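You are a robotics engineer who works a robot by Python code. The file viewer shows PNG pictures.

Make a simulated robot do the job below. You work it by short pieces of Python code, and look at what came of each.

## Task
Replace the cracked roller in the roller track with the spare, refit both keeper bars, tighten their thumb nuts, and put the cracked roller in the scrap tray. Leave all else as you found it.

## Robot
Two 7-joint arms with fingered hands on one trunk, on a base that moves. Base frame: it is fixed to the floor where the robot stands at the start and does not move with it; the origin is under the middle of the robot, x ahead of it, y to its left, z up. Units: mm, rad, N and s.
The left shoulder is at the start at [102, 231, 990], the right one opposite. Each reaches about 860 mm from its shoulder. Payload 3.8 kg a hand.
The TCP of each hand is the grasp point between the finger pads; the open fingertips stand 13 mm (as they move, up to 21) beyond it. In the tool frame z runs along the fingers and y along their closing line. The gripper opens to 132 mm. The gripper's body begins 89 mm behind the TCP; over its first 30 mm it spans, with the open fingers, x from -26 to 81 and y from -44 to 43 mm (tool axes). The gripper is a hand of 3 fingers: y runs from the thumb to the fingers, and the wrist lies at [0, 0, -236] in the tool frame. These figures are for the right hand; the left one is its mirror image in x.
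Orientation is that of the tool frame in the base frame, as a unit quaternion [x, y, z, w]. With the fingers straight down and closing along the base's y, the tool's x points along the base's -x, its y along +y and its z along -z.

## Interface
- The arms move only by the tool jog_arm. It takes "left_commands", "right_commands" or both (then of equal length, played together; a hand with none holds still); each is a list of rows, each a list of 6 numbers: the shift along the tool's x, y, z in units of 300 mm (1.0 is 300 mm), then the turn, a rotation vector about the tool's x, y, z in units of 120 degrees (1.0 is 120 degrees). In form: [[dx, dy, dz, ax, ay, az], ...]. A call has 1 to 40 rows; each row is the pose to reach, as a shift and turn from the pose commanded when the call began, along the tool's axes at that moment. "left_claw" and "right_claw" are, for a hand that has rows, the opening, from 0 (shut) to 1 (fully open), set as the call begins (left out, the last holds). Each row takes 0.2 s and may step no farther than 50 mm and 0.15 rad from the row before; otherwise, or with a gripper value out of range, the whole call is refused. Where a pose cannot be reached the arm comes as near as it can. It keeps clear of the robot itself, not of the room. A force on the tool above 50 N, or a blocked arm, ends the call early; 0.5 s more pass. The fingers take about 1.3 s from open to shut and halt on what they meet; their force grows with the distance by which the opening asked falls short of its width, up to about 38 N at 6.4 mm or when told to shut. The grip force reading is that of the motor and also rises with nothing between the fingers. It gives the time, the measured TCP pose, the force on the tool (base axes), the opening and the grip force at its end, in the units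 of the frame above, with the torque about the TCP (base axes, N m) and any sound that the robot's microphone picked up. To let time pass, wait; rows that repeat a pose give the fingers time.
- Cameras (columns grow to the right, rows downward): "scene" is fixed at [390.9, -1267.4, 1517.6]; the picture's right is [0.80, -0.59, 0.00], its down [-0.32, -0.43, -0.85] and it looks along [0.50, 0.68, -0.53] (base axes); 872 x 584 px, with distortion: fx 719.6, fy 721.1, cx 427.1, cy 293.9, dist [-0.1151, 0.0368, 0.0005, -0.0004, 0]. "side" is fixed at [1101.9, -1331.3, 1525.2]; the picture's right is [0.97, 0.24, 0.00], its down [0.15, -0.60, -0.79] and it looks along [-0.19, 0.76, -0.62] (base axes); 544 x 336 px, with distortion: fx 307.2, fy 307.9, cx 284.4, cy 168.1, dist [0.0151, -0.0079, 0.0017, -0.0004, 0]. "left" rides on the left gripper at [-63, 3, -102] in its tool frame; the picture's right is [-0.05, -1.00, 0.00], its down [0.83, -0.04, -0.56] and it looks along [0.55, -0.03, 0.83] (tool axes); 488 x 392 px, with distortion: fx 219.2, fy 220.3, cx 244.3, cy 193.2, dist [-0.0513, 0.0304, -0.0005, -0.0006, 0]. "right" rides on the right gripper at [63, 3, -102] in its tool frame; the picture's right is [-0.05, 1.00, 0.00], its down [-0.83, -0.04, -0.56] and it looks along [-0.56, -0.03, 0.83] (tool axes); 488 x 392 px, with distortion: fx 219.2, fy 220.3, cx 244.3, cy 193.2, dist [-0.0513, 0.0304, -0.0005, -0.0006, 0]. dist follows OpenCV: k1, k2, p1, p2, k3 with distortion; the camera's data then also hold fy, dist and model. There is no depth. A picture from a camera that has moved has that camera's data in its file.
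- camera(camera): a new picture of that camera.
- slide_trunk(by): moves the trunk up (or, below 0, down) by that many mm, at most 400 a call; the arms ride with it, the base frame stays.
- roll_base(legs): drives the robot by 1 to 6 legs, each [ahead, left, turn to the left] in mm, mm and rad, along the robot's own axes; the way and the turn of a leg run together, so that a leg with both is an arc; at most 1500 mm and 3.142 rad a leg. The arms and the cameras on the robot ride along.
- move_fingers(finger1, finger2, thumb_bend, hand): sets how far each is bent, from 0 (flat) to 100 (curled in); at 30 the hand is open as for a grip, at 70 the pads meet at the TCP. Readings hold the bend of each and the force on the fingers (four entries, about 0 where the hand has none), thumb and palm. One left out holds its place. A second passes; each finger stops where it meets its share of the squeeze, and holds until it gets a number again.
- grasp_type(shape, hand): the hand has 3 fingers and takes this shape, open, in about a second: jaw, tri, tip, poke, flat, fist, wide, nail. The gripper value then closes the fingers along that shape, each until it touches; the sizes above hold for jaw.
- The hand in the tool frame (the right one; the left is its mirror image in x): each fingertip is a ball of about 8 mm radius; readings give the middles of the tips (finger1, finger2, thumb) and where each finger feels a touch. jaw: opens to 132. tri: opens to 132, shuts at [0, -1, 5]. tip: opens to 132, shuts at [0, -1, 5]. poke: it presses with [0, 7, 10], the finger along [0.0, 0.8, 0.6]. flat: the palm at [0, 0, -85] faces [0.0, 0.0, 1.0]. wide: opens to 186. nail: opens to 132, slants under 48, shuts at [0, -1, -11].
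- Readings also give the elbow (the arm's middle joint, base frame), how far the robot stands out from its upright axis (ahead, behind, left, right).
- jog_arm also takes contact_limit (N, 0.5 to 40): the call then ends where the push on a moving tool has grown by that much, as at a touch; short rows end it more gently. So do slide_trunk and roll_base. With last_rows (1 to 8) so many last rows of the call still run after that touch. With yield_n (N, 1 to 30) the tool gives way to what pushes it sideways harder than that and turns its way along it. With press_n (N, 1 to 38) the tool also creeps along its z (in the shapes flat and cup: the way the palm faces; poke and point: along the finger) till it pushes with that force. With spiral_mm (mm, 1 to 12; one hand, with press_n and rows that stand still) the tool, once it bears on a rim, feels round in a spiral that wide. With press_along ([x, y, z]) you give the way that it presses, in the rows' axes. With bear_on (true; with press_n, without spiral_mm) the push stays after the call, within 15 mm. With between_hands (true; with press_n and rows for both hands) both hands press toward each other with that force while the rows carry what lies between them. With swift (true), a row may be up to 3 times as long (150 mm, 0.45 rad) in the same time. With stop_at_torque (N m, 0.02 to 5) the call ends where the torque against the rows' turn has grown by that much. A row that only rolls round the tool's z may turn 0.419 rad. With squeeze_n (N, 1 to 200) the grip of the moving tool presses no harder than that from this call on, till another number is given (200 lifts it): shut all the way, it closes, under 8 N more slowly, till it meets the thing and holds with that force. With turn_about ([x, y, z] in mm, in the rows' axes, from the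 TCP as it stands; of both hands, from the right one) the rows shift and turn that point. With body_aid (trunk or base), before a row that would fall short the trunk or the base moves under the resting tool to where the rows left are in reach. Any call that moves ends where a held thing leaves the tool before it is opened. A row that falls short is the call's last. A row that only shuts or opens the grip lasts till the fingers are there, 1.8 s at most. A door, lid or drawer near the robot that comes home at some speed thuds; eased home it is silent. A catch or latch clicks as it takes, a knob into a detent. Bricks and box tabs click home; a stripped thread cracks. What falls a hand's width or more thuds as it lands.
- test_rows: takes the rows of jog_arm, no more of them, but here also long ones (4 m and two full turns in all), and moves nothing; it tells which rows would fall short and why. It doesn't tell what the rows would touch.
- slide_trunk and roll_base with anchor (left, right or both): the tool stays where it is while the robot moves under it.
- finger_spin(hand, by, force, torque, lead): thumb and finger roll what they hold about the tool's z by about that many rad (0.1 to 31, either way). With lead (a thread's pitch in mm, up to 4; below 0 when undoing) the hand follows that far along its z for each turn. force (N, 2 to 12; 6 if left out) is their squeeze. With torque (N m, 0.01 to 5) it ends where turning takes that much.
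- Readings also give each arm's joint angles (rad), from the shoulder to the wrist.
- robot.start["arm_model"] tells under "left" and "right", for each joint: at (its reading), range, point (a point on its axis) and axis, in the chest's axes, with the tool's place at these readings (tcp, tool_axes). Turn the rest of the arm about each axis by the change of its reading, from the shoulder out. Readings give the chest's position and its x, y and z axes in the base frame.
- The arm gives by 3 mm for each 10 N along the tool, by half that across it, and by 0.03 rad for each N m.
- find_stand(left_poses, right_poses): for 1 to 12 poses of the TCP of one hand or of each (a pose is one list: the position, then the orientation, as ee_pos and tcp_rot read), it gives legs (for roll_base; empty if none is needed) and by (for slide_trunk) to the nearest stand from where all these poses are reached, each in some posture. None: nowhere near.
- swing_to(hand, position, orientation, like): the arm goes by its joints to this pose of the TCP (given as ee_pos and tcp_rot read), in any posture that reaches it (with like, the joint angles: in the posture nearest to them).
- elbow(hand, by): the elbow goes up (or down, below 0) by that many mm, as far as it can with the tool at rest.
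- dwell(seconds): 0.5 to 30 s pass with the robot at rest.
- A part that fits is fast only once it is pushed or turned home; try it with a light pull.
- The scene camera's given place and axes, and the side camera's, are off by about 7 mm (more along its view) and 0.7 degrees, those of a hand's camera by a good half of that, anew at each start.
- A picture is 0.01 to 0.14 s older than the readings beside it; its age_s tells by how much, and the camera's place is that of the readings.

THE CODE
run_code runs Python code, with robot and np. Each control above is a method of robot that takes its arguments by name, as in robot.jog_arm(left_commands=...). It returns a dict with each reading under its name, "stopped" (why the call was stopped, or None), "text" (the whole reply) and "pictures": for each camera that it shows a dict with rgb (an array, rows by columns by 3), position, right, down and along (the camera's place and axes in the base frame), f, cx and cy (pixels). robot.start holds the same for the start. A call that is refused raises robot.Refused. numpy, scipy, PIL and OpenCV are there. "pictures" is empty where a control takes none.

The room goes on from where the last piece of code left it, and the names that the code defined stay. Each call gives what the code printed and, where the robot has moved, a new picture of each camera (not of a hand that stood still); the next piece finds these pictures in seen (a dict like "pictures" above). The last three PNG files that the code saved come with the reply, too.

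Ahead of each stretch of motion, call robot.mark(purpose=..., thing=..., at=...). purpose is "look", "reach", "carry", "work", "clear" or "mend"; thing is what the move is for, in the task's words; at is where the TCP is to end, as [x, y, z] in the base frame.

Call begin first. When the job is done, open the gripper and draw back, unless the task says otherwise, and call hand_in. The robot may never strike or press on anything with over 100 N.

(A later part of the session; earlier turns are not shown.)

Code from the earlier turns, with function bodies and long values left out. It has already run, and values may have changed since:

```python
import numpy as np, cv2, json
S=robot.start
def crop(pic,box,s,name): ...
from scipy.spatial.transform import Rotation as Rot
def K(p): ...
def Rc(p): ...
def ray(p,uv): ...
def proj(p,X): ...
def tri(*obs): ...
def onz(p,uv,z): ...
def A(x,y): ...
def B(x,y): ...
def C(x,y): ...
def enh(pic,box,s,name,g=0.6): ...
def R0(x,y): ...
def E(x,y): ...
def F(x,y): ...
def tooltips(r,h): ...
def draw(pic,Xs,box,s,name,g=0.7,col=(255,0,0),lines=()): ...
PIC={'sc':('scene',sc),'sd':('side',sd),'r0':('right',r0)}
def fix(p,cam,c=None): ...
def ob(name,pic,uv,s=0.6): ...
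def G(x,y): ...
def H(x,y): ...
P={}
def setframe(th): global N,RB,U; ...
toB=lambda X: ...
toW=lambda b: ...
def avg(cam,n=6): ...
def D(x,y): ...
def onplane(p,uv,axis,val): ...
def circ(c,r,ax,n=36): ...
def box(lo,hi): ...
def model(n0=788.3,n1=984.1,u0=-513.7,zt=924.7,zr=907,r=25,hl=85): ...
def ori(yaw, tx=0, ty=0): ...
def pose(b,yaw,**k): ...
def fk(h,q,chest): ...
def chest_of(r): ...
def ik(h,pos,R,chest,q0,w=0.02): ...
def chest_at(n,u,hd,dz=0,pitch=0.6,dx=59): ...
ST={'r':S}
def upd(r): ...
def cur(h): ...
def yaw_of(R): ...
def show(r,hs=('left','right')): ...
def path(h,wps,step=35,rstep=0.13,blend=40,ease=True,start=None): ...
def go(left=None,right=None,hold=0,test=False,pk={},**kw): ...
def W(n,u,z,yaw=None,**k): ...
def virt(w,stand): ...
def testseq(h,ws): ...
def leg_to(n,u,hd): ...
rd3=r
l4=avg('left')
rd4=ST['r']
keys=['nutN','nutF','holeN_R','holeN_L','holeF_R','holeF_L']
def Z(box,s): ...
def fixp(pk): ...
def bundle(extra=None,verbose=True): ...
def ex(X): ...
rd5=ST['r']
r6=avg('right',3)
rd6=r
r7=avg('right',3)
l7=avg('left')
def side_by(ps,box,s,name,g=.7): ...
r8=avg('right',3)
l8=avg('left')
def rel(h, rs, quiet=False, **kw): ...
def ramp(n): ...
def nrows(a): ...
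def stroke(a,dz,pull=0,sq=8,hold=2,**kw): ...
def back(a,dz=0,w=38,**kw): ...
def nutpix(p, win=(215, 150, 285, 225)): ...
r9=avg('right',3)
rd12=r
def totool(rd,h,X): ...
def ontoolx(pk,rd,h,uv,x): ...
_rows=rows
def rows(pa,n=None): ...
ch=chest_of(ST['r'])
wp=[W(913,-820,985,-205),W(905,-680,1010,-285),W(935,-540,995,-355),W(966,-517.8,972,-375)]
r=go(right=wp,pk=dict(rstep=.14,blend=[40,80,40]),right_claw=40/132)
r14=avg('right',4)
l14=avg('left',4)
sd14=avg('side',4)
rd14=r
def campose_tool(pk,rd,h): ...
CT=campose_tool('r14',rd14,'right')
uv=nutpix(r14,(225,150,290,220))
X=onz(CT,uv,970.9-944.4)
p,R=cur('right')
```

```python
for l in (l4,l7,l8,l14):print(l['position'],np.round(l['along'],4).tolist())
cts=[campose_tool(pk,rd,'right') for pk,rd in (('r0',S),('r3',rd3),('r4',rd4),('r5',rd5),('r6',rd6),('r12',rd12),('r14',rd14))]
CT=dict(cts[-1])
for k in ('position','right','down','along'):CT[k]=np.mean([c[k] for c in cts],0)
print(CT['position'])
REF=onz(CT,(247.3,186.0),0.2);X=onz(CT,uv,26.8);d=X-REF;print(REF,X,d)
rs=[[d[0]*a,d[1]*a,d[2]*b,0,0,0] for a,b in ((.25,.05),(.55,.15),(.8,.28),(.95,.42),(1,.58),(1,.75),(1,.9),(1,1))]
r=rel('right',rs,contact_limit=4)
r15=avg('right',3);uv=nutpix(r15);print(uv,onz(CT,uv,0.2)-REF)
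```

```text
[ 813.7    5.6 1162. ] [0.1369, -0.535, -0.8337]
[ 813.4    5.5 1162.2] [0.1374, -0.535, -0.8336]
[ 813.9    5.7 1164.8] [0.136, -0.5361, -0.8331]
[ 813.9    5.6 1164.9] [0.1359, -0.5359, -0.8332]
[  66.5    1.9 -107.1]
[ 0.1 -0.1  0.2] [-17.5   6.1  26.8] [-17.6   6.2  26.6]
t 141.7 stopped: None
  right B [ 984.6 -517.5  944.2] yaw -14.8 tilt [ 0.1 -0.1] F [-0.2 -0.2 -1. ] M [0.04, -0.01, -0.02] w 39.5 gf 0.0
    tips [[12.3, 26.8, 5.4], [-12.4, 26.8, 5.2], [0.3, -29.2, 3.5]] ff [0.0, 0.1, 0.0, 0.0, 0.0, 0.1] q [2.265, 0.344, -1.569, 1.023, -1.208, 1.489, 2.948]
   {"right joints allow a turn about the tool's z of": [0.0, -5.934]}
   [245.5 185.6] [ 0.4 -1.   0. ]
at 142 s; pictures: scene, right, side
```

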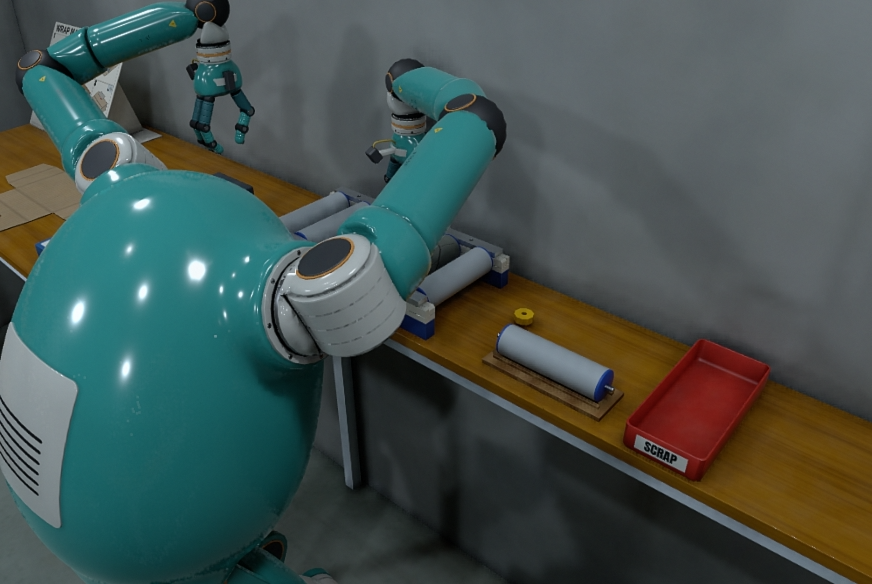

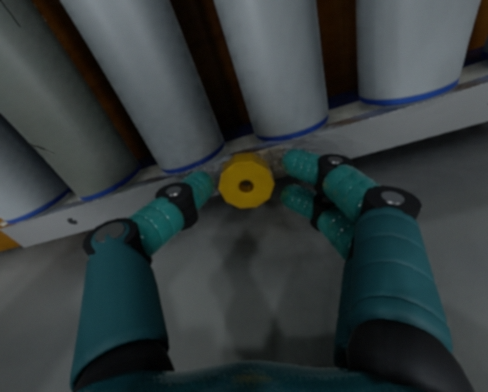

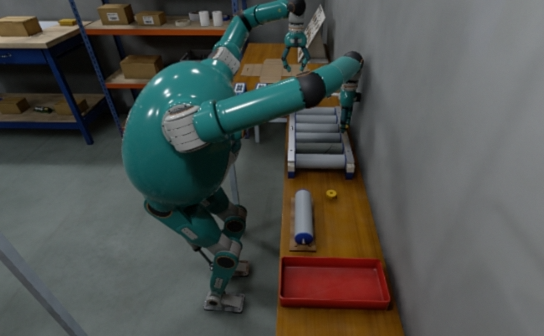

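```python
robot.mark(purpose='work',thing='far thumb nut',at=list(map(float,P['nutF'])))
r=rel('right',[[0.3,-0.7,0,0,0,0]],right_claw=0,squeeze_n=12)
a=np.radians(48)
r=rel('right',[[0,0,-0.15*s,0,0,-a*s] for s in (.15,.35,.55,.7,.82,.92,1,1,1)],contact_limit=6)
r16=avg('right',2);print(nutpix(r16))
side_by([r15,r16],(204,142,294,232),8,'b.png')
```

```text
t 143.0 stopped: None
  right B [ 983.4 -517.6  943.6] yaw -14.8 tilt [ 0.2 -0.2] F [-0.7 -0.1 -0.1] M [-0.0, -0.01, -0.02] w 23.1 gf 8.5
    tips [[12.3, 17.4, 5.1], [-12.8, 17.8, 5.8], [0.6, -22.6, 4.2]] ff [2.2, 1.9, 0.1, 0.0, 3.5, 0.0] q [2.265, 0.349, -1.569, 1.031, -1.208, 1.487, 2.951]
   {'right_touch': [[8.3, 12.5, 5.3], [-7.6, 12.5, 6.3], [-0.6, -16.7, 3.9]], "right joints allow a turn about the tool's z of": [0.0, -5.934]}
   t 144.9 stopped: None
  right B [ 982.4 -517.1  942.9] yaw 32.8 tilt [-0.1 -0.1] F [-0.7  0.2  1.1] M [0.02, 0.03, 0.0] w 24.4 gf 8.1
    tips [[12.3, 17.4, 5.1], [-12.2, 17.9, 5.2], [0.6, -22.6, 4.2]] ff [4.6, 3.9, 0.0, 0.0, 7.5, 0.1] q [2.229, 0.347, -1.503, 1.028, -1.267, 1.524, 2.129]
   {'left_mean force': [0.07, -0.36, 0.05], 'right_mean force': [-0.91, 0.01, 1.0], 'right_touch': [[7.6, 11.7, 5.1], [-9.0, 12.9, 5.7], [-0.3, -16.2, 4.1]], "right joints allow a turn about the tool's z of": [0.873, -5.061]}
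   [246.7 188.1]
at 145 s; pictures: scene, right, side, b.png
```

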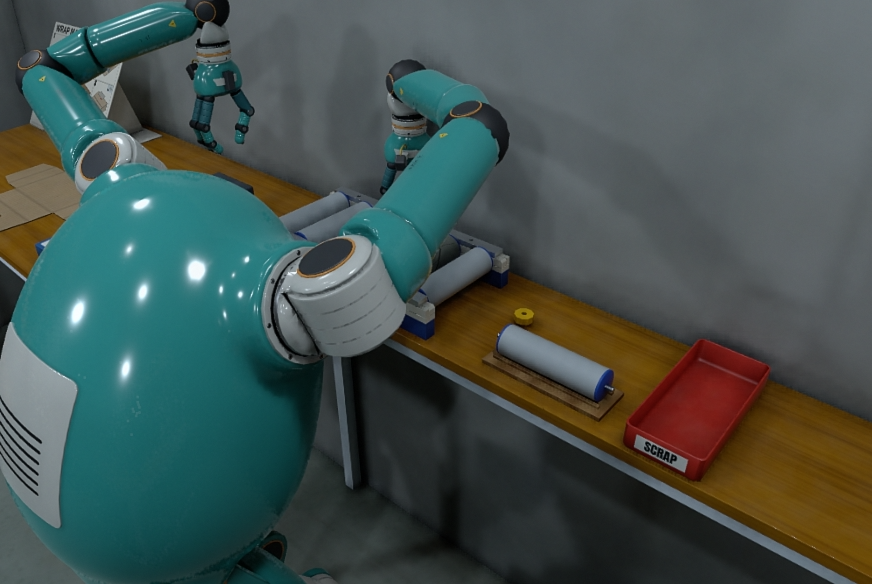

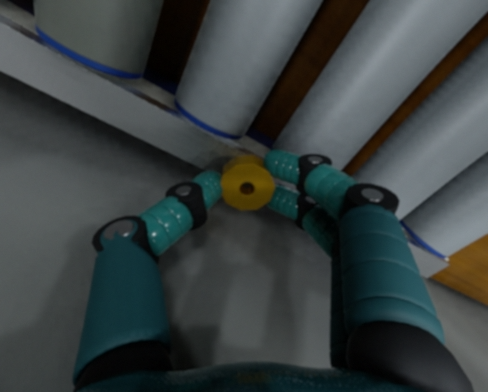

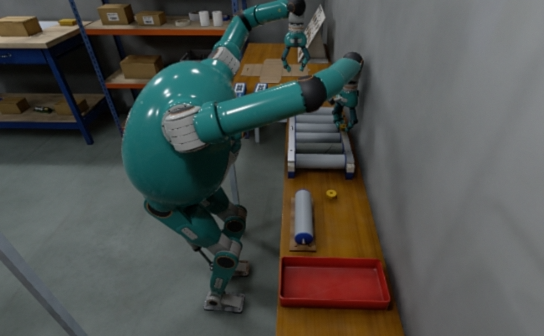

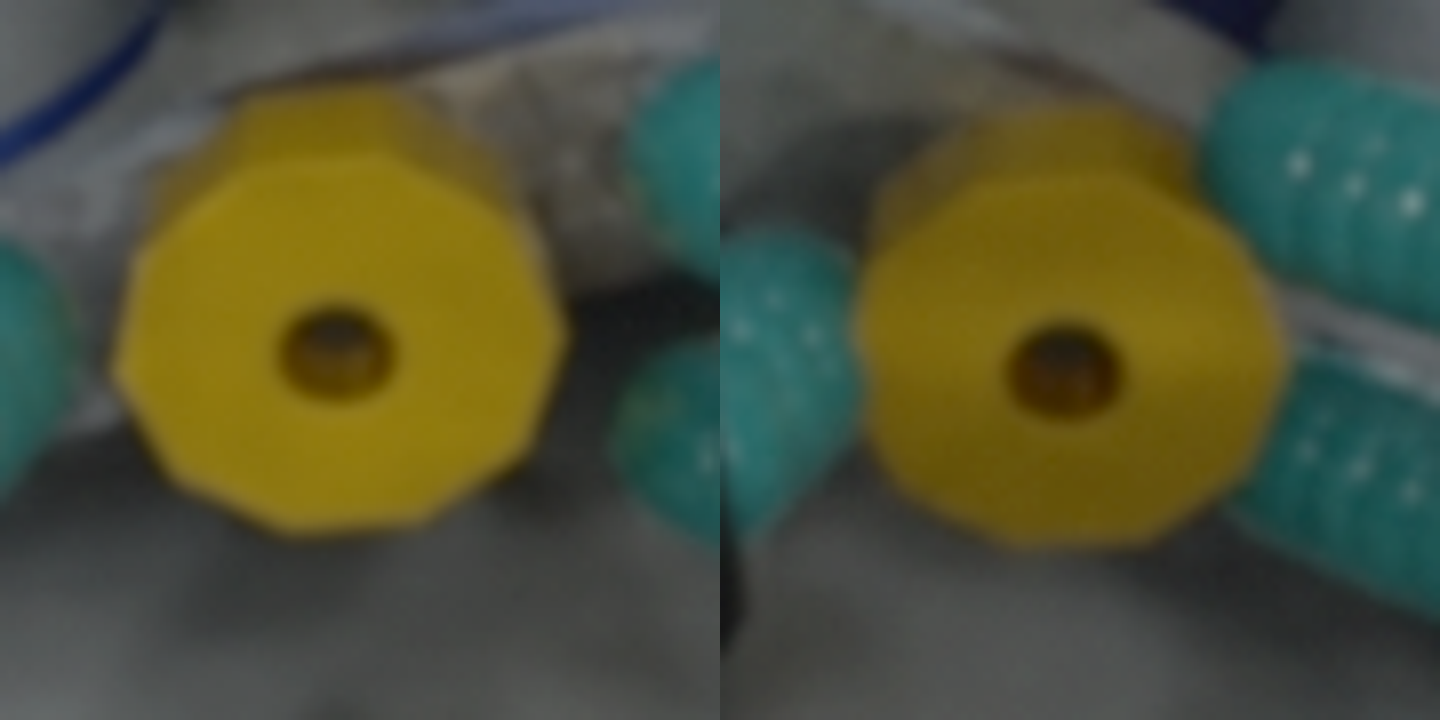

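```python
from scipy.ndimage import map_coordinates
def nutang(p,ztop=0.2,dbg=None):
    uv=nutpix(p);c=onz(CT,uv,ztop)
    a=p['rgb'].astype(float);Y=((a[...,0]+a[...,1])/2-a[...,2])/(a.sum(-1)/3+20)-1.0*np.clip((a[...,1]-a[...,0])/(a.sum(-1)/3+20),0,9)
    an=np.radians(np.arange(80,281,2.));rr=np.arange(12,19.5,.1);out=[]
    for t in an:
        X=c+np.c_[rr*np.cos(t),rr*np.sin(t),0*rr];q=proj(CT,X);v=map_coordinates(Y,[q[:,1],q[:,0]],order=1)
        hi,lo=v[:10].mean(),v[-10:].mean();out.append(rr[0]+.1*np.clip((v-lo)/(hi-lo),0,1).sum())
    out=np.array(out);A_=np.c_[np.ones_like(an),np.cos(an),np.sin(an),np.cos(2*an),np.sin(2*an),np.cos(10*an),np.sin(10*an)]
    k=np.linalg.lstsq(A_,out,rcond=None)[0]
    return round(float(np.degrees(np.arctan2(k[6],k[5]))/10),1),round(float(np.hypot(k[5],k[6])),2),round(float(out.mean()),2)
for p in (r6,r7,r8,r9,r15,r16):print(nutang(p))
```

```text
(16.4, 0.21, 16.06)
(17.6, 0.25, 16.4)
(-14.5, 0.23, 16.12)
(13.1, 0.08, 16.1)
(17.9, 0.27, 16.25)
(-15.4, 0.15, 15.99)
at 145 s; pictures: none, as the robot has not moved
```

```python
A_S=np.radians(58);TOT=48.
r=rel('right',[[0]*6]+[[0,0,0,0,0,A_S*s] for s in (.2,.45,.7,.82,.92,1)],right_claw=37/132,contact_limit=5)
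print(toB(r['right_elbow']),r['chest position'])
r17=avg('right',2);print(nutpix(r17),nutang(r17))
if r['stopped'] is None:
    r=rel('right',[[0]*6]+[[0,0,-.18*s,0,0,-A_S*s] for s in (.3,.68,1)],right_claw=0,squeeze_n=8);TOT+=58
    r18=avg('right',2);print(nutpix(r18),nutang(r18))
```

```text
t 148.0 stopped: stopped in row 7 (right hand): the force on the tool changed by as much as was asked; the commanded pose now lies on the row's line, as far along as the tool got
  right B [ 981.5 -515.8  941.9] yaw -23.6 tilt [-0.3 -0.3] F [0.5 0.3 0.6] M [-0.03, 0.03, -0.01] w 36.6 gf 0.0
    tips [[11.9, 27.3, 5.0], [-12.0, 25.8, 4.9], [0.2, -27.0, 4.5]] ff [0.0, 0.1, 0.0, 0.1, 0.3, 0.1] q [2.405, 0.319, -1.855, 1.016, -0.918, 1.351, 3.018]
   {"right joints allow a turn about the tool's z of": [0.0, -6.109], 'stopped in row 7 (right hand)': "the force on the tool changed by as much as was asked; the commanded pose now lies on the row's line, as far along as the tool got"}
   [ 813.1 -756.2 1227.2] [597.6, -494.1, 1100.3]
[246.5 191.3] (-6.1, 0.18, 16.63)
at 148 s; pictures: scene, right, side
```

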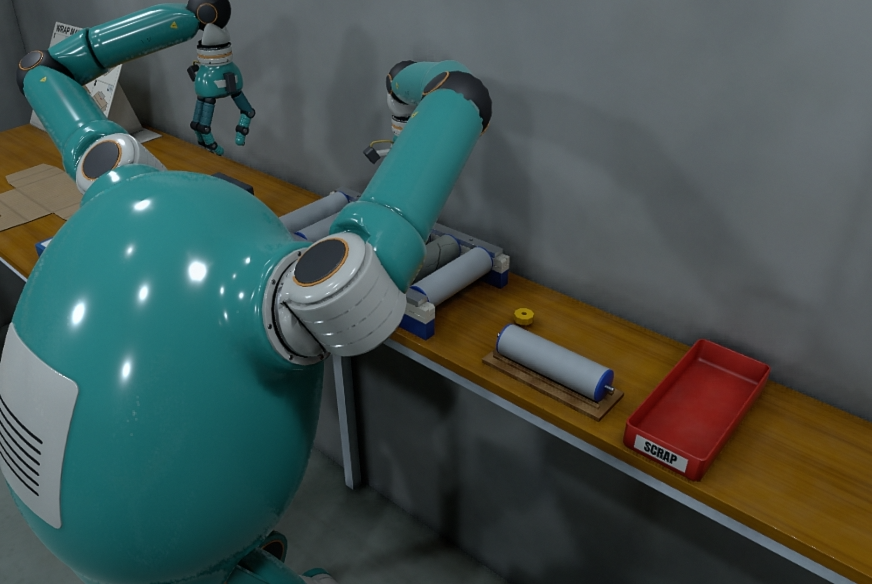

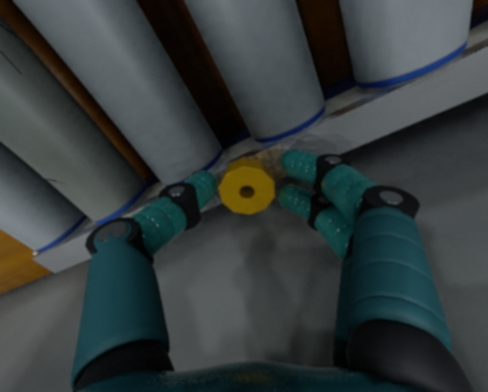

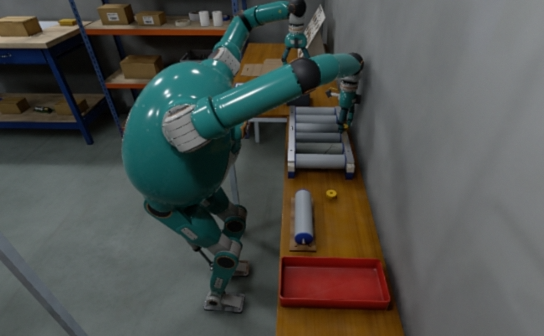

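```python
r=rel('right',[[-0.8,-0.2,-1.6,0,0,-np.radians(3)],[-1.6,-0.4,-3.2,0,0,-np.radians(5.6)]])
r17=avg('right',2);print(nutpix(r17),nutang(r17))
A_S=np.radians(52)
r=rel('right',[[0]*6]+[[0,0,-.16*s,0,0,-A_S*s] for s in (.3,.7,1)],right_claw=0,squeeze_n=8);TOT+=52
r18=avg('right',2);print(nutpix(r18),nutang(r18))
r=rel('right',[[0]*6]+[[0,0,0,0,0,A_S*s] for s in (.3,.7,1)],right_claw=37/132)
r19=avg('right',2);print(nutpix(r19),nutang(r19))
```

```text
t 148.8 stopped: None
  right B [ 983.3 -516.8  943.8] yaw -17.9 tilt [-0.5 -0.4] F [ 0.   0.2 -0.5] M [-0.0, 0.03, 0.01] w 36.7 gf 0.1
    tips [[11.9, 27.3, 5.0], [-12.0, 25.8, 4.9], [0.2, -27.0, 4.5]] ff [0.0, 0.0, 0.0, 0.0, 0.1, 0.0] q [2.4, 0.321, -1.84, 1.005, -0.93, 1.368, 2.915]
   {"right joints allow a turn about the tool's z of": [0.175, -5.934]}
   [246.  186.2] (1.7, 0.14, 16.24)
t 150.9 stopped: None
  right B [ 982.8 -517.   943.7] yaw 34.3 tilt [-0.5 -0.3] F [-0.3  0.3 -0.6] M [-0.0, -0.01, -0.01] w 23.7 gf 8.3
    tips [[12.3, 17.2, 4.7], [-11.8, 16.8, 5.8], [0.3, -22.9, 3.9]] ff [3.5, 3.9, 0.0, 0.0, 6.1, 0.0] q [2.342, 0.335, -1.719, 1.009, -1.051, 1.424, 2.046]
   {'right_touch': [[8.3, 12.4, 4.9], [-7.8, 12.1, 4.4], [-0.1, -15.9, 3.5]], "right joints allow a turn about the tool's z of": [1.047, -5.061]}
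   [246.8 186.5] (-14.6, 0.08, 15.85)
t 153.7 stopped: None
  right B [ 983.9 -517.4  943.7] yaw -17.7 tilt [-0.3 -0.3] F [-0.6  0.9 -0.3] M [-0.01, -0.01, 0.03] w 35.8 gf 0.0
    tips [[12.0, 26.0, 6.3], [-12.0, 26.7, 4.8], [0.3, -27.2, 3.6]] ff [0.2, 0.0, 0.1, 0.0, 0.1, 0.0] q [2.389, 0.316, -1.848, 1.002, -0.929, 1.358, 2.906]
   {"right joints allow a turn about the tool's z of": [0.175, -5.934]}
   [246.8 184.6] (-2.8, 0.2, 16.16)
at 154 s; pictures: scene, right, side
```

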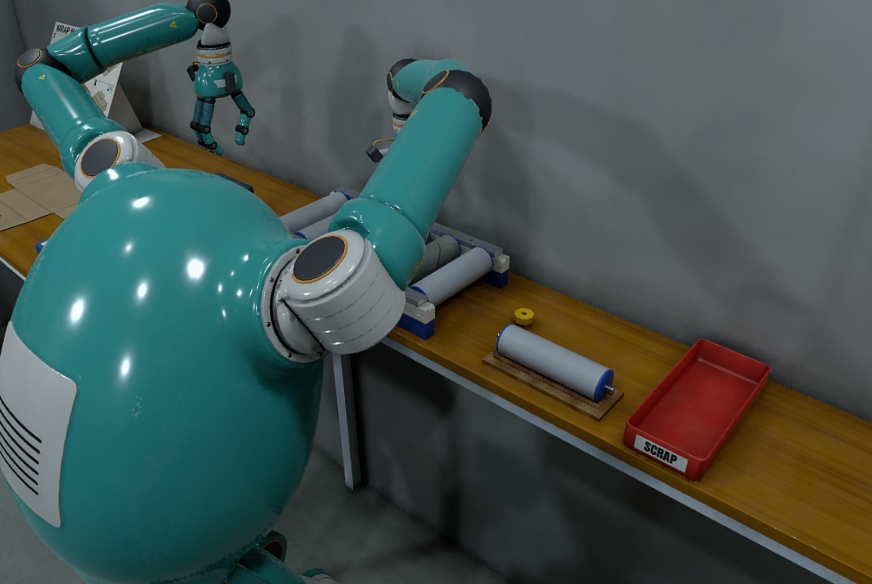

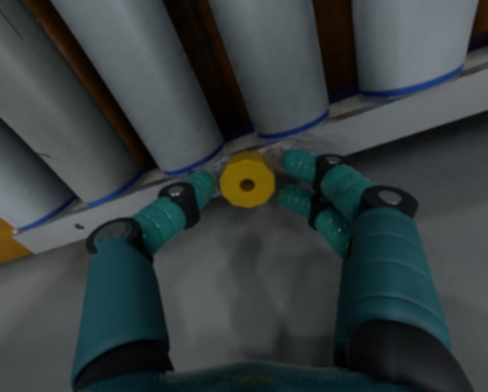

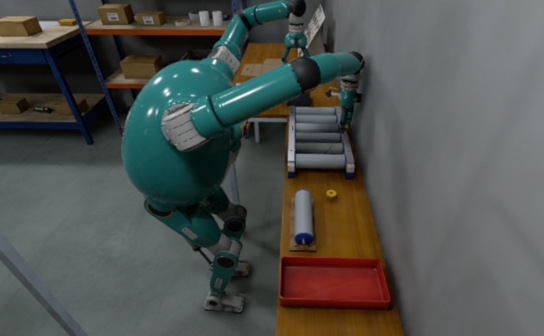

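```python
LOG=[]
def look_nut():
    p=avg('right',2);return nutpix(p),nutang(p)
def cyc(a1,a2,dz,target=(247.0,185.2),cl=None,last=False,sq=8):
    kw={} if cl is None else dict(contact_limit=cl)
    ss=(.3,.7,1) if cl is None else (.3,.6,.8,.92,1)
    r=rel('right',[[0]*6]+[[0,0,dz*s,0,0,np.radians(a1)*s] for s in ss],quiet=True,right_claw=0,squeeze_n=sq,**kw)
    f=toB(r['right_ft_force']);m=toB(r['right_moment']);y1=yaw_of(cur('right')[1])[0];s1=r['stopped'];snd=[l for l in r['text'].split('\n') if 'sound' in l or 'heard' in l]
    if s1 or last:show(r,['right']);return False
    r=rel('right',[[0]*6]+[[CORR[0]*s,CORR[1]*s,CORR[2]*s,0,0,np.radians(a2)*s] for s in ss],quiet=True,right_claw=37/132,**kw)
    uv,an=look_nut();e=onz(CT,uv,.2)-onz(CT,target,.2);b=toB(cur('right')[0])
    CORR[:]=0
    if abs(e[1])>.6:CORR[1]=.6*e[1]
    if abs(e[0])>.8:CORR[2]=-.5*e[0]*-1*1.0 if False else .8*e[0]
    print('t',r['clock'],'y %.0f %.0f'%(y1,yaw_of(cur('right')[1])[0]),'F',f,'Mz %.2f'%m[2],'| B',b,'F',toB(r['right_ft_force']),'uv',uv,an,snd,r['stopped'] or '')
    return r['stopped'] is None
CORR=np.zeros(3)
ok=cyc(-55,57,-.17,cl=5)
for i in range(4):
    if ok:ok=cyc(-57,57,-.18)
```

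```text
t 158.1 y 37 -20 F [-1.1  1.2 -0.8] Mz 0.01 | B [ 984.1 -518.   945.5] F [-0.1 -0.1 -0.9] uv [247.6 187.6] (-8.3, 0.25, 16.23) [] 
t 162.0 y 37 -20 F [-2.9 -1.4  0.6] Mz -0.07 | B [ 982.1 -517.9  945. ] F [ 0.  -0.4 -0.8] uv [245.5 185.4] (11.3, 0.23, 15.96) [] 
t 165.7 y 37 -20 F [-1.   2.2 -0.7] Mz 0.01 | B [ 984.2 -519.1  945.2] F [-0.3 -0.9  0.6] uv [247.2 182.9] (-0.2, 0.2, 16.03) [] 
t 169.9 y 37 -20 F [ 3.1  2.1 -0.3] Mz -0.03 | B [ 984.8 -519.   945.6] F [0.  1.  0.1] uv [246.2 183.3] (15.8, 0.25, 16.13) [] 
t 173.6 y 37 -20 F [ 0.5 -0.9  2. ] Mz -0.03 | B [ 983.9 -516.4  943.7] F [ 0.5 -0.  -0.2] uv [247.1 186.2] (2.0, 0.15, 16.29) []
at 174 s; pictures: scene, side
```

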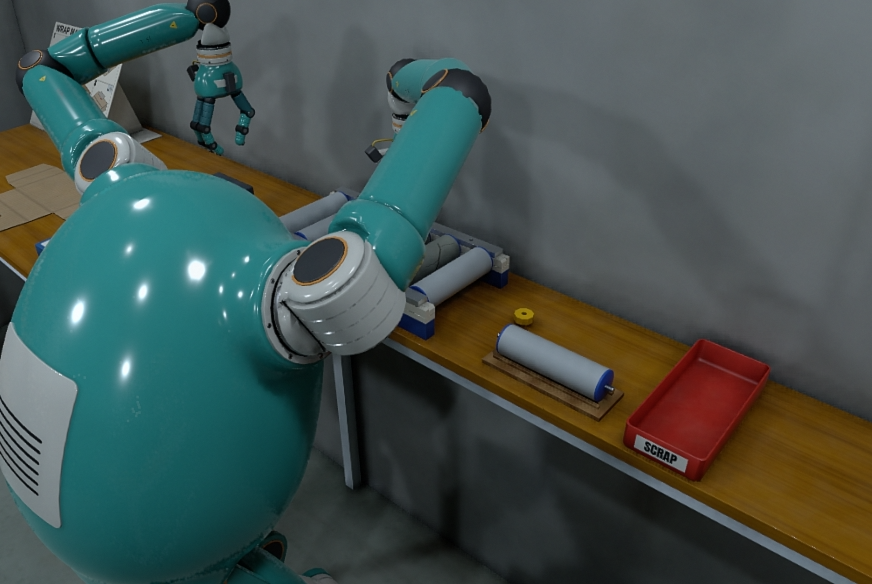

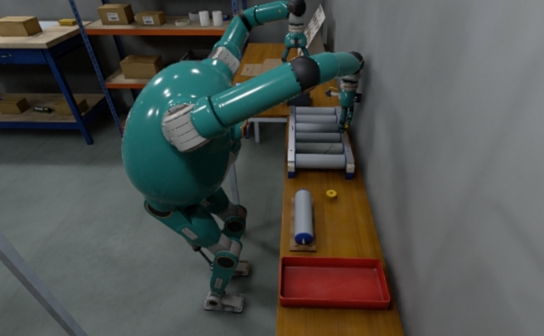

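```python
ANG=[2.0];TOT=334.
def cyc(a1,a2,dz,target=(247.0,185.2),cl=None,last=False,sq=8):
    kw={} if cl is None else dict(contact_limit=cl)
    ss=(.3,.7,1) if cl is None else (.3,.6,.8,.92,1)
    global TOT
    r=rel('right',[[0]*6]+[[0,0,dz*s,0,0,np.radians(a1)*s] for s in ss],quiet=True,right_claw=0,squeeze_n=sq,**kw)
    f=toB(r['right_ft_force']);m=toB(r['right_moment']);y1=yaw_of(cur('right')[1])[0];s1=r['stopped'];snd={k:v for k,v in r.items() if 'sound' in k or 'hear' in k}
    if s1 or last or np.linalg.norm(f)>9:show(r,['right']);return False
    r=rel('right',[[0]*6]+[[CORR[0]*s,CORR[1]*s,CORR[2]*s,0,0,np.radians(a2)*s] for s in ss],quiet=True,right_claw=37/132,**kw)
    uv,an=look_nut();e=onz(CT,uv,.2)-onz(CT,target,.2);b=toB(cur('right')[0])
    CORR[:]=0
    if abs(e[1])>.8:CORR[1]=.4*e[1]
    if abs(e[0])>1:CORR[2]=.4*e[0]
    d=(an[0]-ANG[-1]-a1*.88+18)%36-18+a1*.88;ANG.append(an[0]);TOT-=d
    print('t',r['clock'],'y %.0f %.0f'%(y1,yaw_of(cur('right')[1])[0]),'F',f,'Mz %.2f'%m[2],'| B',b,'uv',uv,an[2],'d %.0f tot %.0f'%(d,TOT),snd or '',r['stopped'] or '')
    return r['stopped'] is None and np.abs(e).max()<3.5 and np.linalg.norm(r['right_ft_force'])<5
CORR[:]=0;ok=True
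while ok and TOT<1290:ok=cyc(-57,57,-.16)
crop(avg('right',3),(120,100,380,280),5,'a.png')
```

```text
t 177.4 y 37 -20 F [-0.1  0.4  0.4] Mz -0.01 | B [ 983.  -517.2  946.3] uv [248.4 184.3] 16.21 d -43 tot 377  
t 181.3 y 37 -20 F [ 1.3 -0.6 -0.4] Mz -0.04 | B [ 983.6 -519.1  944.7] uv [248.6 187.4] 16.33 d -54 tot 431  
t 185.1 y 37 -20 F [ 1.8 -1.3  0. ] Mz -0.05 | B [ 982.8 -516.5  944.8] uv [246.6 187.8] 16.21 d -54 tot 486  
t 189.0 y 37 -20 F [-3.  -1.9  0.5] Mz -0.02 | B [ 983.2 -516.1  946.3] uv [246.6 185.9] 16.15 d -51 tot 536  
t 193.5 y 37 -20 F [0.5 0.2 0.3] Mz -0.02 | B [ 982.3 -518.7  946.2] uv [246.2 185.3] 16.01 d -59 tot 595  
t 197.6 y 37 -20 F [-1.9 -3.6 -0.5] Mz -0.04 | B [ 985.  -517.1  946.7] uv [247.9 185.6] 16.14 d -54 tot 650  
t 201.7 y 37 -20 F [ 2.5 -1.4  0.1] Mz 0.00 | B [ 983.5 -517.7  948. ] uv [246.4 185. ] 16.06 d -56 tot 705  
t 205.7 y 38 -20 F [-2.9  1.2  1.9] Mz -0.04 | B [ 983.4 -517.   947.4] uv [246.2 187. ] 16.12 d -56 tot 762  
t 209.5 y 37 -20 F [0.4 1.2 0.3] Mz -0.02 | B [ 982.5 -517.2  946.6] uv [247.1 187. ] 16.13 d -51 tot 812  
t 213.8 y 38 -20 F [-2.5 -2.1  0.2] Mz -0.01 | B [ 984.7 -518.   948.8] uv [246.6 183.6] 15.82 d -58 tot 870  
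t 217.6 y 37 -20 F [ 0.9 -1.7 -0.2] Mz -0.05 | B [ 985.7 -516.9  949. ] uv [245.8 183.7] 15.99 d -47 tot 917  
t 221.3 y 37 -20 F [ 0.  -0.8 -0.4] Mz -0.01 | B [ 983.9 -517.7  948.3] uv [245.6 183.8] 15.99 d -54 tot 971  
t 225.1 y 37 -20 F [0.5 0.7 0.1] Mz -0.05 | B [ 985.2 -518.1  949.8] uv [245.7 182.8] 15.82 d -52 tot 1024  
t 229.5 y 38 -20 F [-1.4 -0.7  2.4] Mz -0.01 | B [ 984.3 -517.6  945.9] uv [246.3 184.9] 16.11 d -56 tot 1079  
t 234.4 y 37 -20 F [-0.8 -1.9 -1.6] Mz -0.02 | B [ 982.7 -517.6  948.6] uv [246.8 185.1] 16.04 d -52 tot 1131  
t 238.3 y 38 -20 F [ 0.  -0.9 -0.3] Mz 0.00 | B [ 981.7 -517.5  949.8] uv [247.2 186.8] 16.02 d -39 tot 1170  
t 242.1 y 38 -20 F [-0.8 -2.6  0.2] Mz -0.01 | B [ 983.3 -517.7  948.4] uv [245.8 186.2] 16.11 d -54 tot 1224  
t 246.0 y 37 -20 F [ 0.1 -2.8  0.1] Mz -0.04 | B [ 983.2 -516.4  946.8] uv [245.3 188. ] 16.2 d -54 tot 1278  
t 249.7 y 38 -20 F [-2.7 -1.9 -0.3] Mz -0.05 | B [ 983.  -517.6  950.8] uv [247.5 184. ] 15.94 d -54 tot 1332
at 250 s; pictures: scene, right, side, a.png
```

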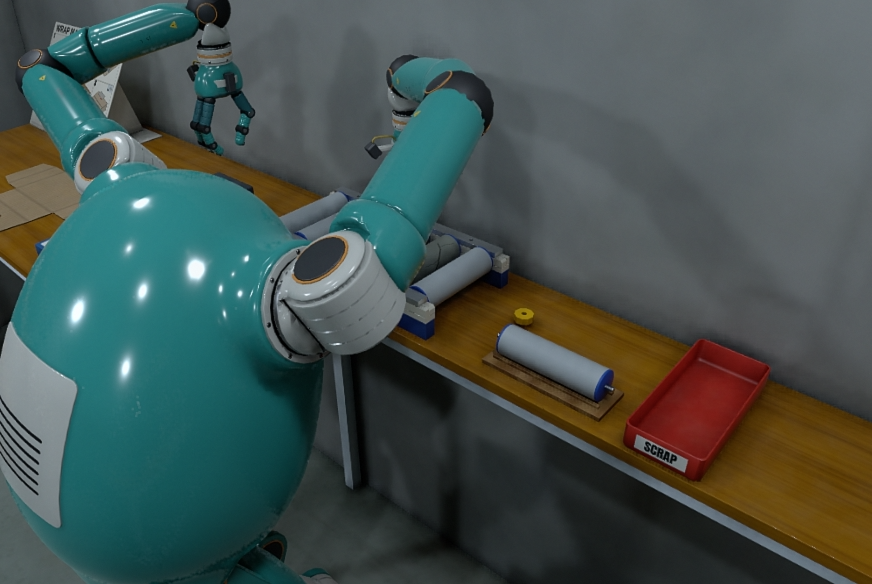

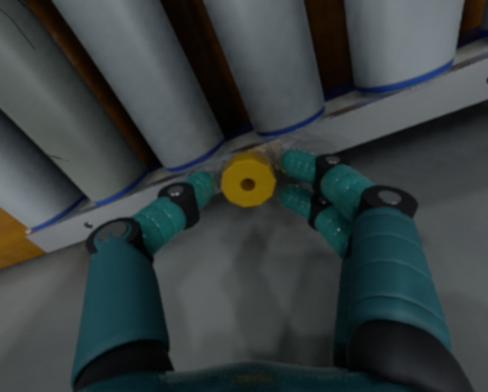

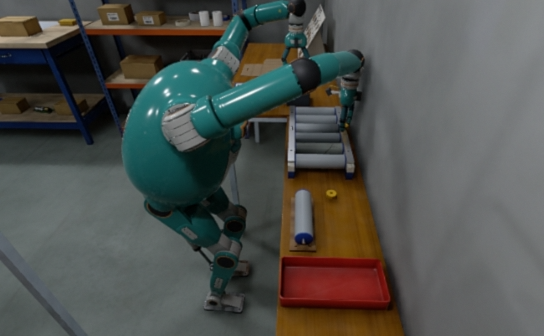

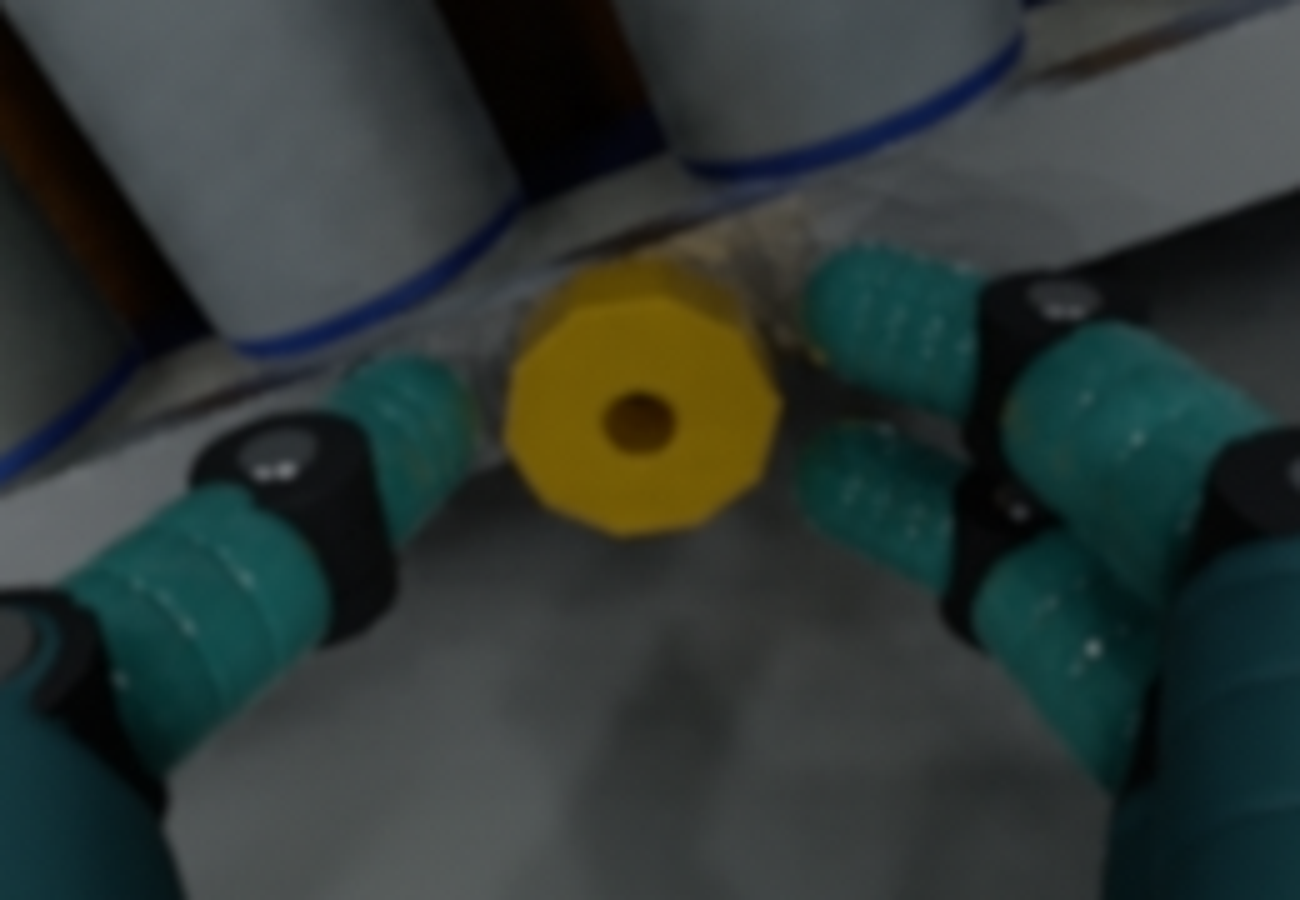

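```python
ok=cyc(-57,57,-.18)
def stroke_pull():
    global TOT
    r=rel('right',[[0]*6]+[[0,0,-.18*s,0,0,np.radians(-57)*s] for s in (.3,.7,1)],quiet=True,right_claw=0,squeeze_n=8);TOT+=52
    z0=cur('right')[0][2]
    r=rel('right',[[0,0,-d,0,0,0] for d in (1,2,3,4.5,6)],contact_limit=3)
    print('rose',cur('right')[0][2]-z0,look_nut())
    return r['stopped'] is None
free=stroke_pull();print(free,TOT)
```

```text
t 253.5 y 37 -20 F [ 0.8 -1.6 -0.5] Mz -0.04 | B [ 982.6 -517.6  951.2] uv [247.  185.4] 15.93 d -53 tot 1385  
t 256.2 stopped: stopped in row 3 (right hand): the force on the tool changed by as much as was asked; the commanded pose now lies on the row's line, as far along as the tool got
  right B [ 983.3 -518.   950.6] yaw 37.2 tilt [-0.3 -0.2] F [-0.4 -1.5  0. ] M [-0.03, -0.01, -0.02] w 25.0 gf 8.2
    tips [[11.9, 18.0, 4.7], [-11.7, 17.2, 5.3], [0.3, -22.3, 3.5]] ff [3.0, 3.7, 0.0, 0.1, 6.4, 0.0] q [2.318, 0.34, -1.669, 1.009, -1.096, 1.452, 2.002]
   {'right_touch': [[6.2, 14.2, 5.2], [-8.6, 12.4, 4.9], [0.6, -15.1, 4.4]], "right joints allow a turn about the tool's z of": [1.047, -5.061], 'stopped in row 3 (right hand)': "the force on the tool changed by as much as was asked; the commanded pose now lies on the row's line, as far along as the tool got"}
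   rose 0.3000000000000682 (array([248., 186.]), (-1.1, 0.08, 15.65))
False 1436.9
at 256 s; pictures: scene, right, side
```

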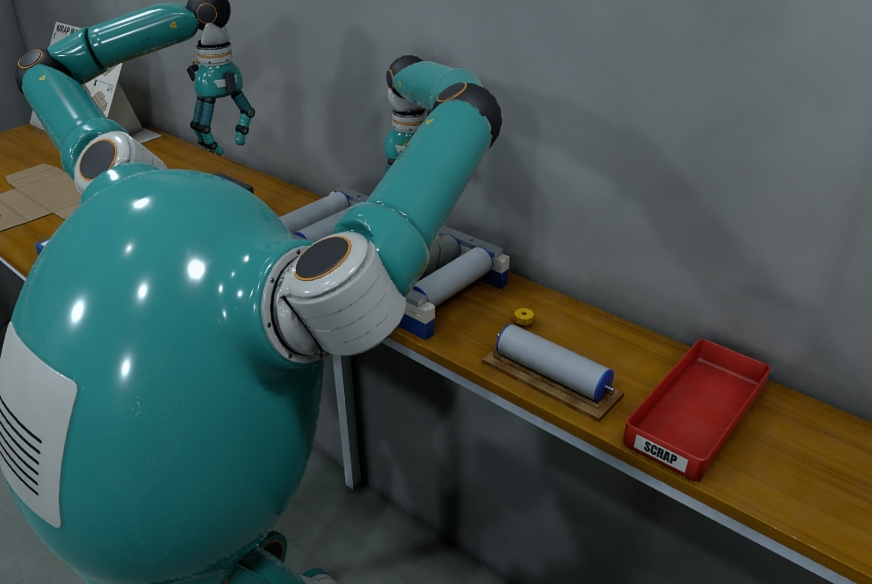

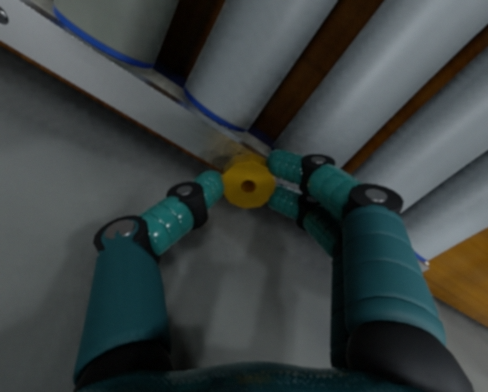

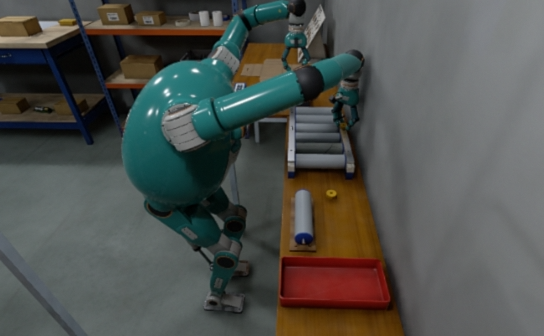

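```python
def back57():
    r=rel('right',[[0]*6]+[[0,0,0,0,0,np.radians(57)*s] for s in (.3,.7,1)],quiet=True,right_claw=37/132)
    uv,an=look_nut();ANG.append(an[0]);print('back',toB(cur('right')[0]),yaw_of(cur('right')[1])[0],uv,an)
for k in range(3):
    back57();CORR[:]=0
    if not cyc(-57,57,-.18):break
    free=stroke_pull();print(free,TOT)
    if free:break
```

```text
back [ 984.2 -516.5  950.2] -20.070469174549938 [246.3 186.6] (-9.2, 0.26, 16.11)
t 262.2 y 37 -20 F [0.2 0.5 0.2] Mz 0.00 | B [ 983.8 -517.1  949.5] uv [246.7 185.7] 16.17 d -36 tot 1473  
t 265.2 stopped: None
  right B [ 984.4 -518.5  955.7] yaw 37.1 tilt [-0.4 -0.2] F [-0.9 -0.5 -0.1] M [0.02, -0.0, -0.02] w 24.9 gf 8.1
    tips [[12.0, 18.6, 4.6], [-12.2, 19.7, 5.3], [0.4, -21.5, 3.1]] ff [4.0, 3.5, 0.1, 0.0, 7.0, 0.1] q [2.311, 0.34, -1.635, 0.997, -1.119, 1.477, 2.005]
   {'right_touch': [[9.2, 12.5, 5.2], [-7.6, 13.8, 4.5], [-1.1, -14.7, 4.1]], "right joints allow a turn about the tool's z of": [1.047, -5.061]}
   rose 6.600000000000023 (array([248.5, 186.2]), (-6.7, 0.32, 15.78))
True 1524.6000000000001
at 265 s; pictures: scene, right, side
```

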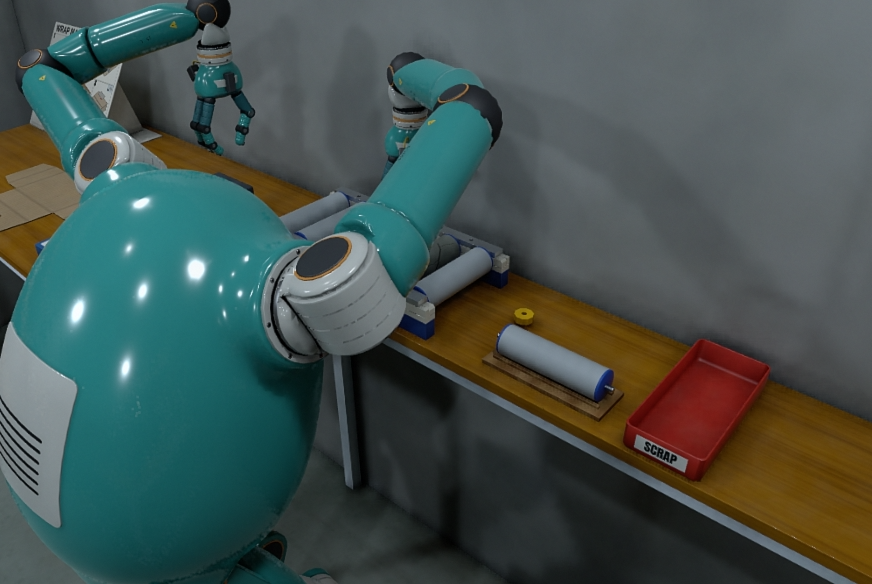

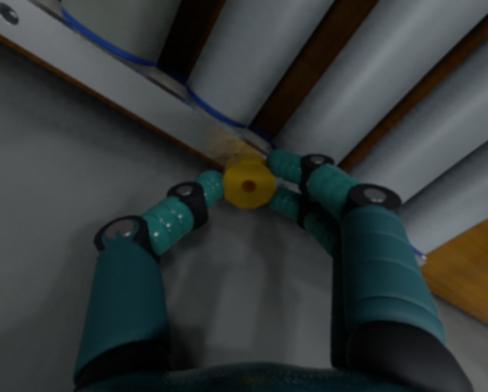

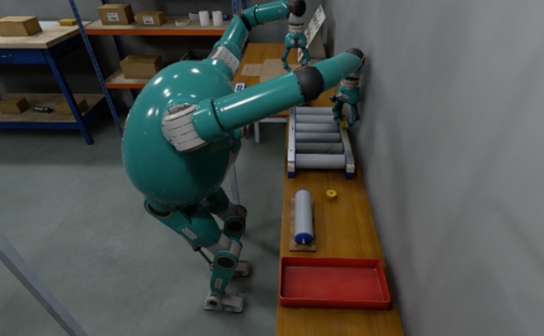

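```python
b=toB(cur('right')[0]);N2=(935,-895)
robot.mark(purpose='carry',thing='far thumb nut',at=list(map(float,toW((*N2,878)))))
r=rel('right',[[0,0,-4,0,0,0],[0,0,-10,0,0,0],[0,0,-18,0,0,0]])
b=toB(cur('right')[0])
wr=[W(b[0]-25,b[1]-15,1000,37),W(*N2,990,37),W(*N2,890,37)]
wl=[W(788,-400,1040,90),W(788,-517,990,90)]
r=go(left=wl,right=wr,test=True,pk=dict(blend=60))
if 'short' not in r['text']:
    r=go(left=wl,right=wr,pk=dict(blend=60))
    l20=avg('left',4);PIC['l20']=('left',l20);rd20=r
    r=rel('right',[[0,0,d,0,0,0] for d in (4,7,9,10.5,12,13.5,15,16.5,18)],contact_limit=2)
    NUT2=toB(cur('right')[0]);print(NUT2,look_nut())
    draw(fixp('l20'),[P[k] for k in keys],(110,0,400,392),3.4,'a.png')
```

```text
t 266.3 stopped: None
  right B [ 983.2 -518.1  974.5] yaw 37.0 tilt [-0.4 -0.2] F [0.4 0.2 0.3] M [0.0, 0.0, 0.02] w 24.9 gf 8.3
    tips [[12.0, 18.6, 4.6], [-12.2, 19.7, 5.3], [0.4, -21.5, 3.1]] ff [4.0, 3.6, 0.1, 0.1, 6.9, 0.0] q [2.335, 0.347, -1.623, 0.983, -1.107, 1.508, 1.997]
   {'right_touch': [[9.3, 12.6, 4.7], [-6.9, 14.4, 4.5], [-1.0, -15.1, 4.2]], "right joints allow a turn about the tool's z of": [1.047, -5.061]}
   16 every row is in reach
left fingertips at the last pose, as now bent (base frame): [[854.0, -330.0, 985.0], [859.0, -354.0, 985.0], [908.0, -330.0, 986.0]]
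right fingertips at the last pose, as now bent (base frame): [[1086.0, -670.0, 885.0], [1101.0, -652.0, 885.0], [1124.0, -687.0, 886.0]]
t 270.0 stopped: None
  left B [ 788.9 -518.7  991.1] yaw 89.8 tilt [-0.1  0.1] F [ 0.1 -0.5 -0.7] M [0.01, -0.02, 0.0] w 36.9 gf 0.1
    tips [[-12.3, 26.0, 4.8], [11.8, 25.9, 5.2], [0.1, -26.8, 3.4]] ff [0.0, 0.0, 0.0, 0.0, 0.0, 0.0] q [2.538, 1.131, -1.695, 2.264, -1.068, 1.286, 1.527]
  right B [ 936.  -893.6  887.6] yaw 37.2 tilt [-0.   0.1] F [ 0.1 -0.2 -0.9] M [0.0, 0.01, -0.02] w 24.3 gf 8.1
    tips [[11.4, 16.8, 4.6], [-12.2, 19.7, 5.3], [0.4, -21.5, 3.1]] ff [4.7, 3.3, 0.1, 0.0, 7.4, 0.0] q [2.128, 1.408, -1.787, 1.868, -1.337, 1.272, 1.749]
   {'right_touch': [[8.8, 12.1, 4.9], [-6.7, 14.3, 5.1], [-1.2, -15.9, 4.1]], "left joints allow a turn about the tool's z of": [4.712, -1.571], "right joints allow a turn about the tool's z of": [1.222, -4.712]}
   t 271.9 stopped: stopped in row 7 (right hand): the force on the tool changed by as much as was asked; the commanded pose now lies on the row's line, as far along as the tool got
  right B [ 937.6 -894.5  878.3] yaw 37.2 tilt [0.1 0.1] F [-0.5 -0.6 -0.2] M [0.01, -0.04, 0.03] w 24.6 gf 7.9
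    tips [[11.4, 16.8, 4.6], [-12.2, 19.7, 5.3], [0.4, -21.5, 3.1]] ff [5.1, 3.5, 0.0, 0.1, 7.6, 0.1] q [2.145, 1.398, -1.834, 1.864, -1.335, 1.239, 1.744]
   {'right_touch': [[9.6, 11.7, 5.4], [-7.4, 13.5, 5.2], [-1.3, -15.6, 4.3]], "right joints allow a turn about the tool's z of": [1.222, -4.712], 'stopped in row 7 (right hand)': "the force on the tool changed by as much as was asked; the commanded pose now lies on the row's line, as far along as the tool got"}
   [ 937.6 -894.5  878.3] (array([247.8, 186.6]), (-6.9, 0.27, 16.0))
at 272 s; pictures: scene, right, left, side, a.png
```

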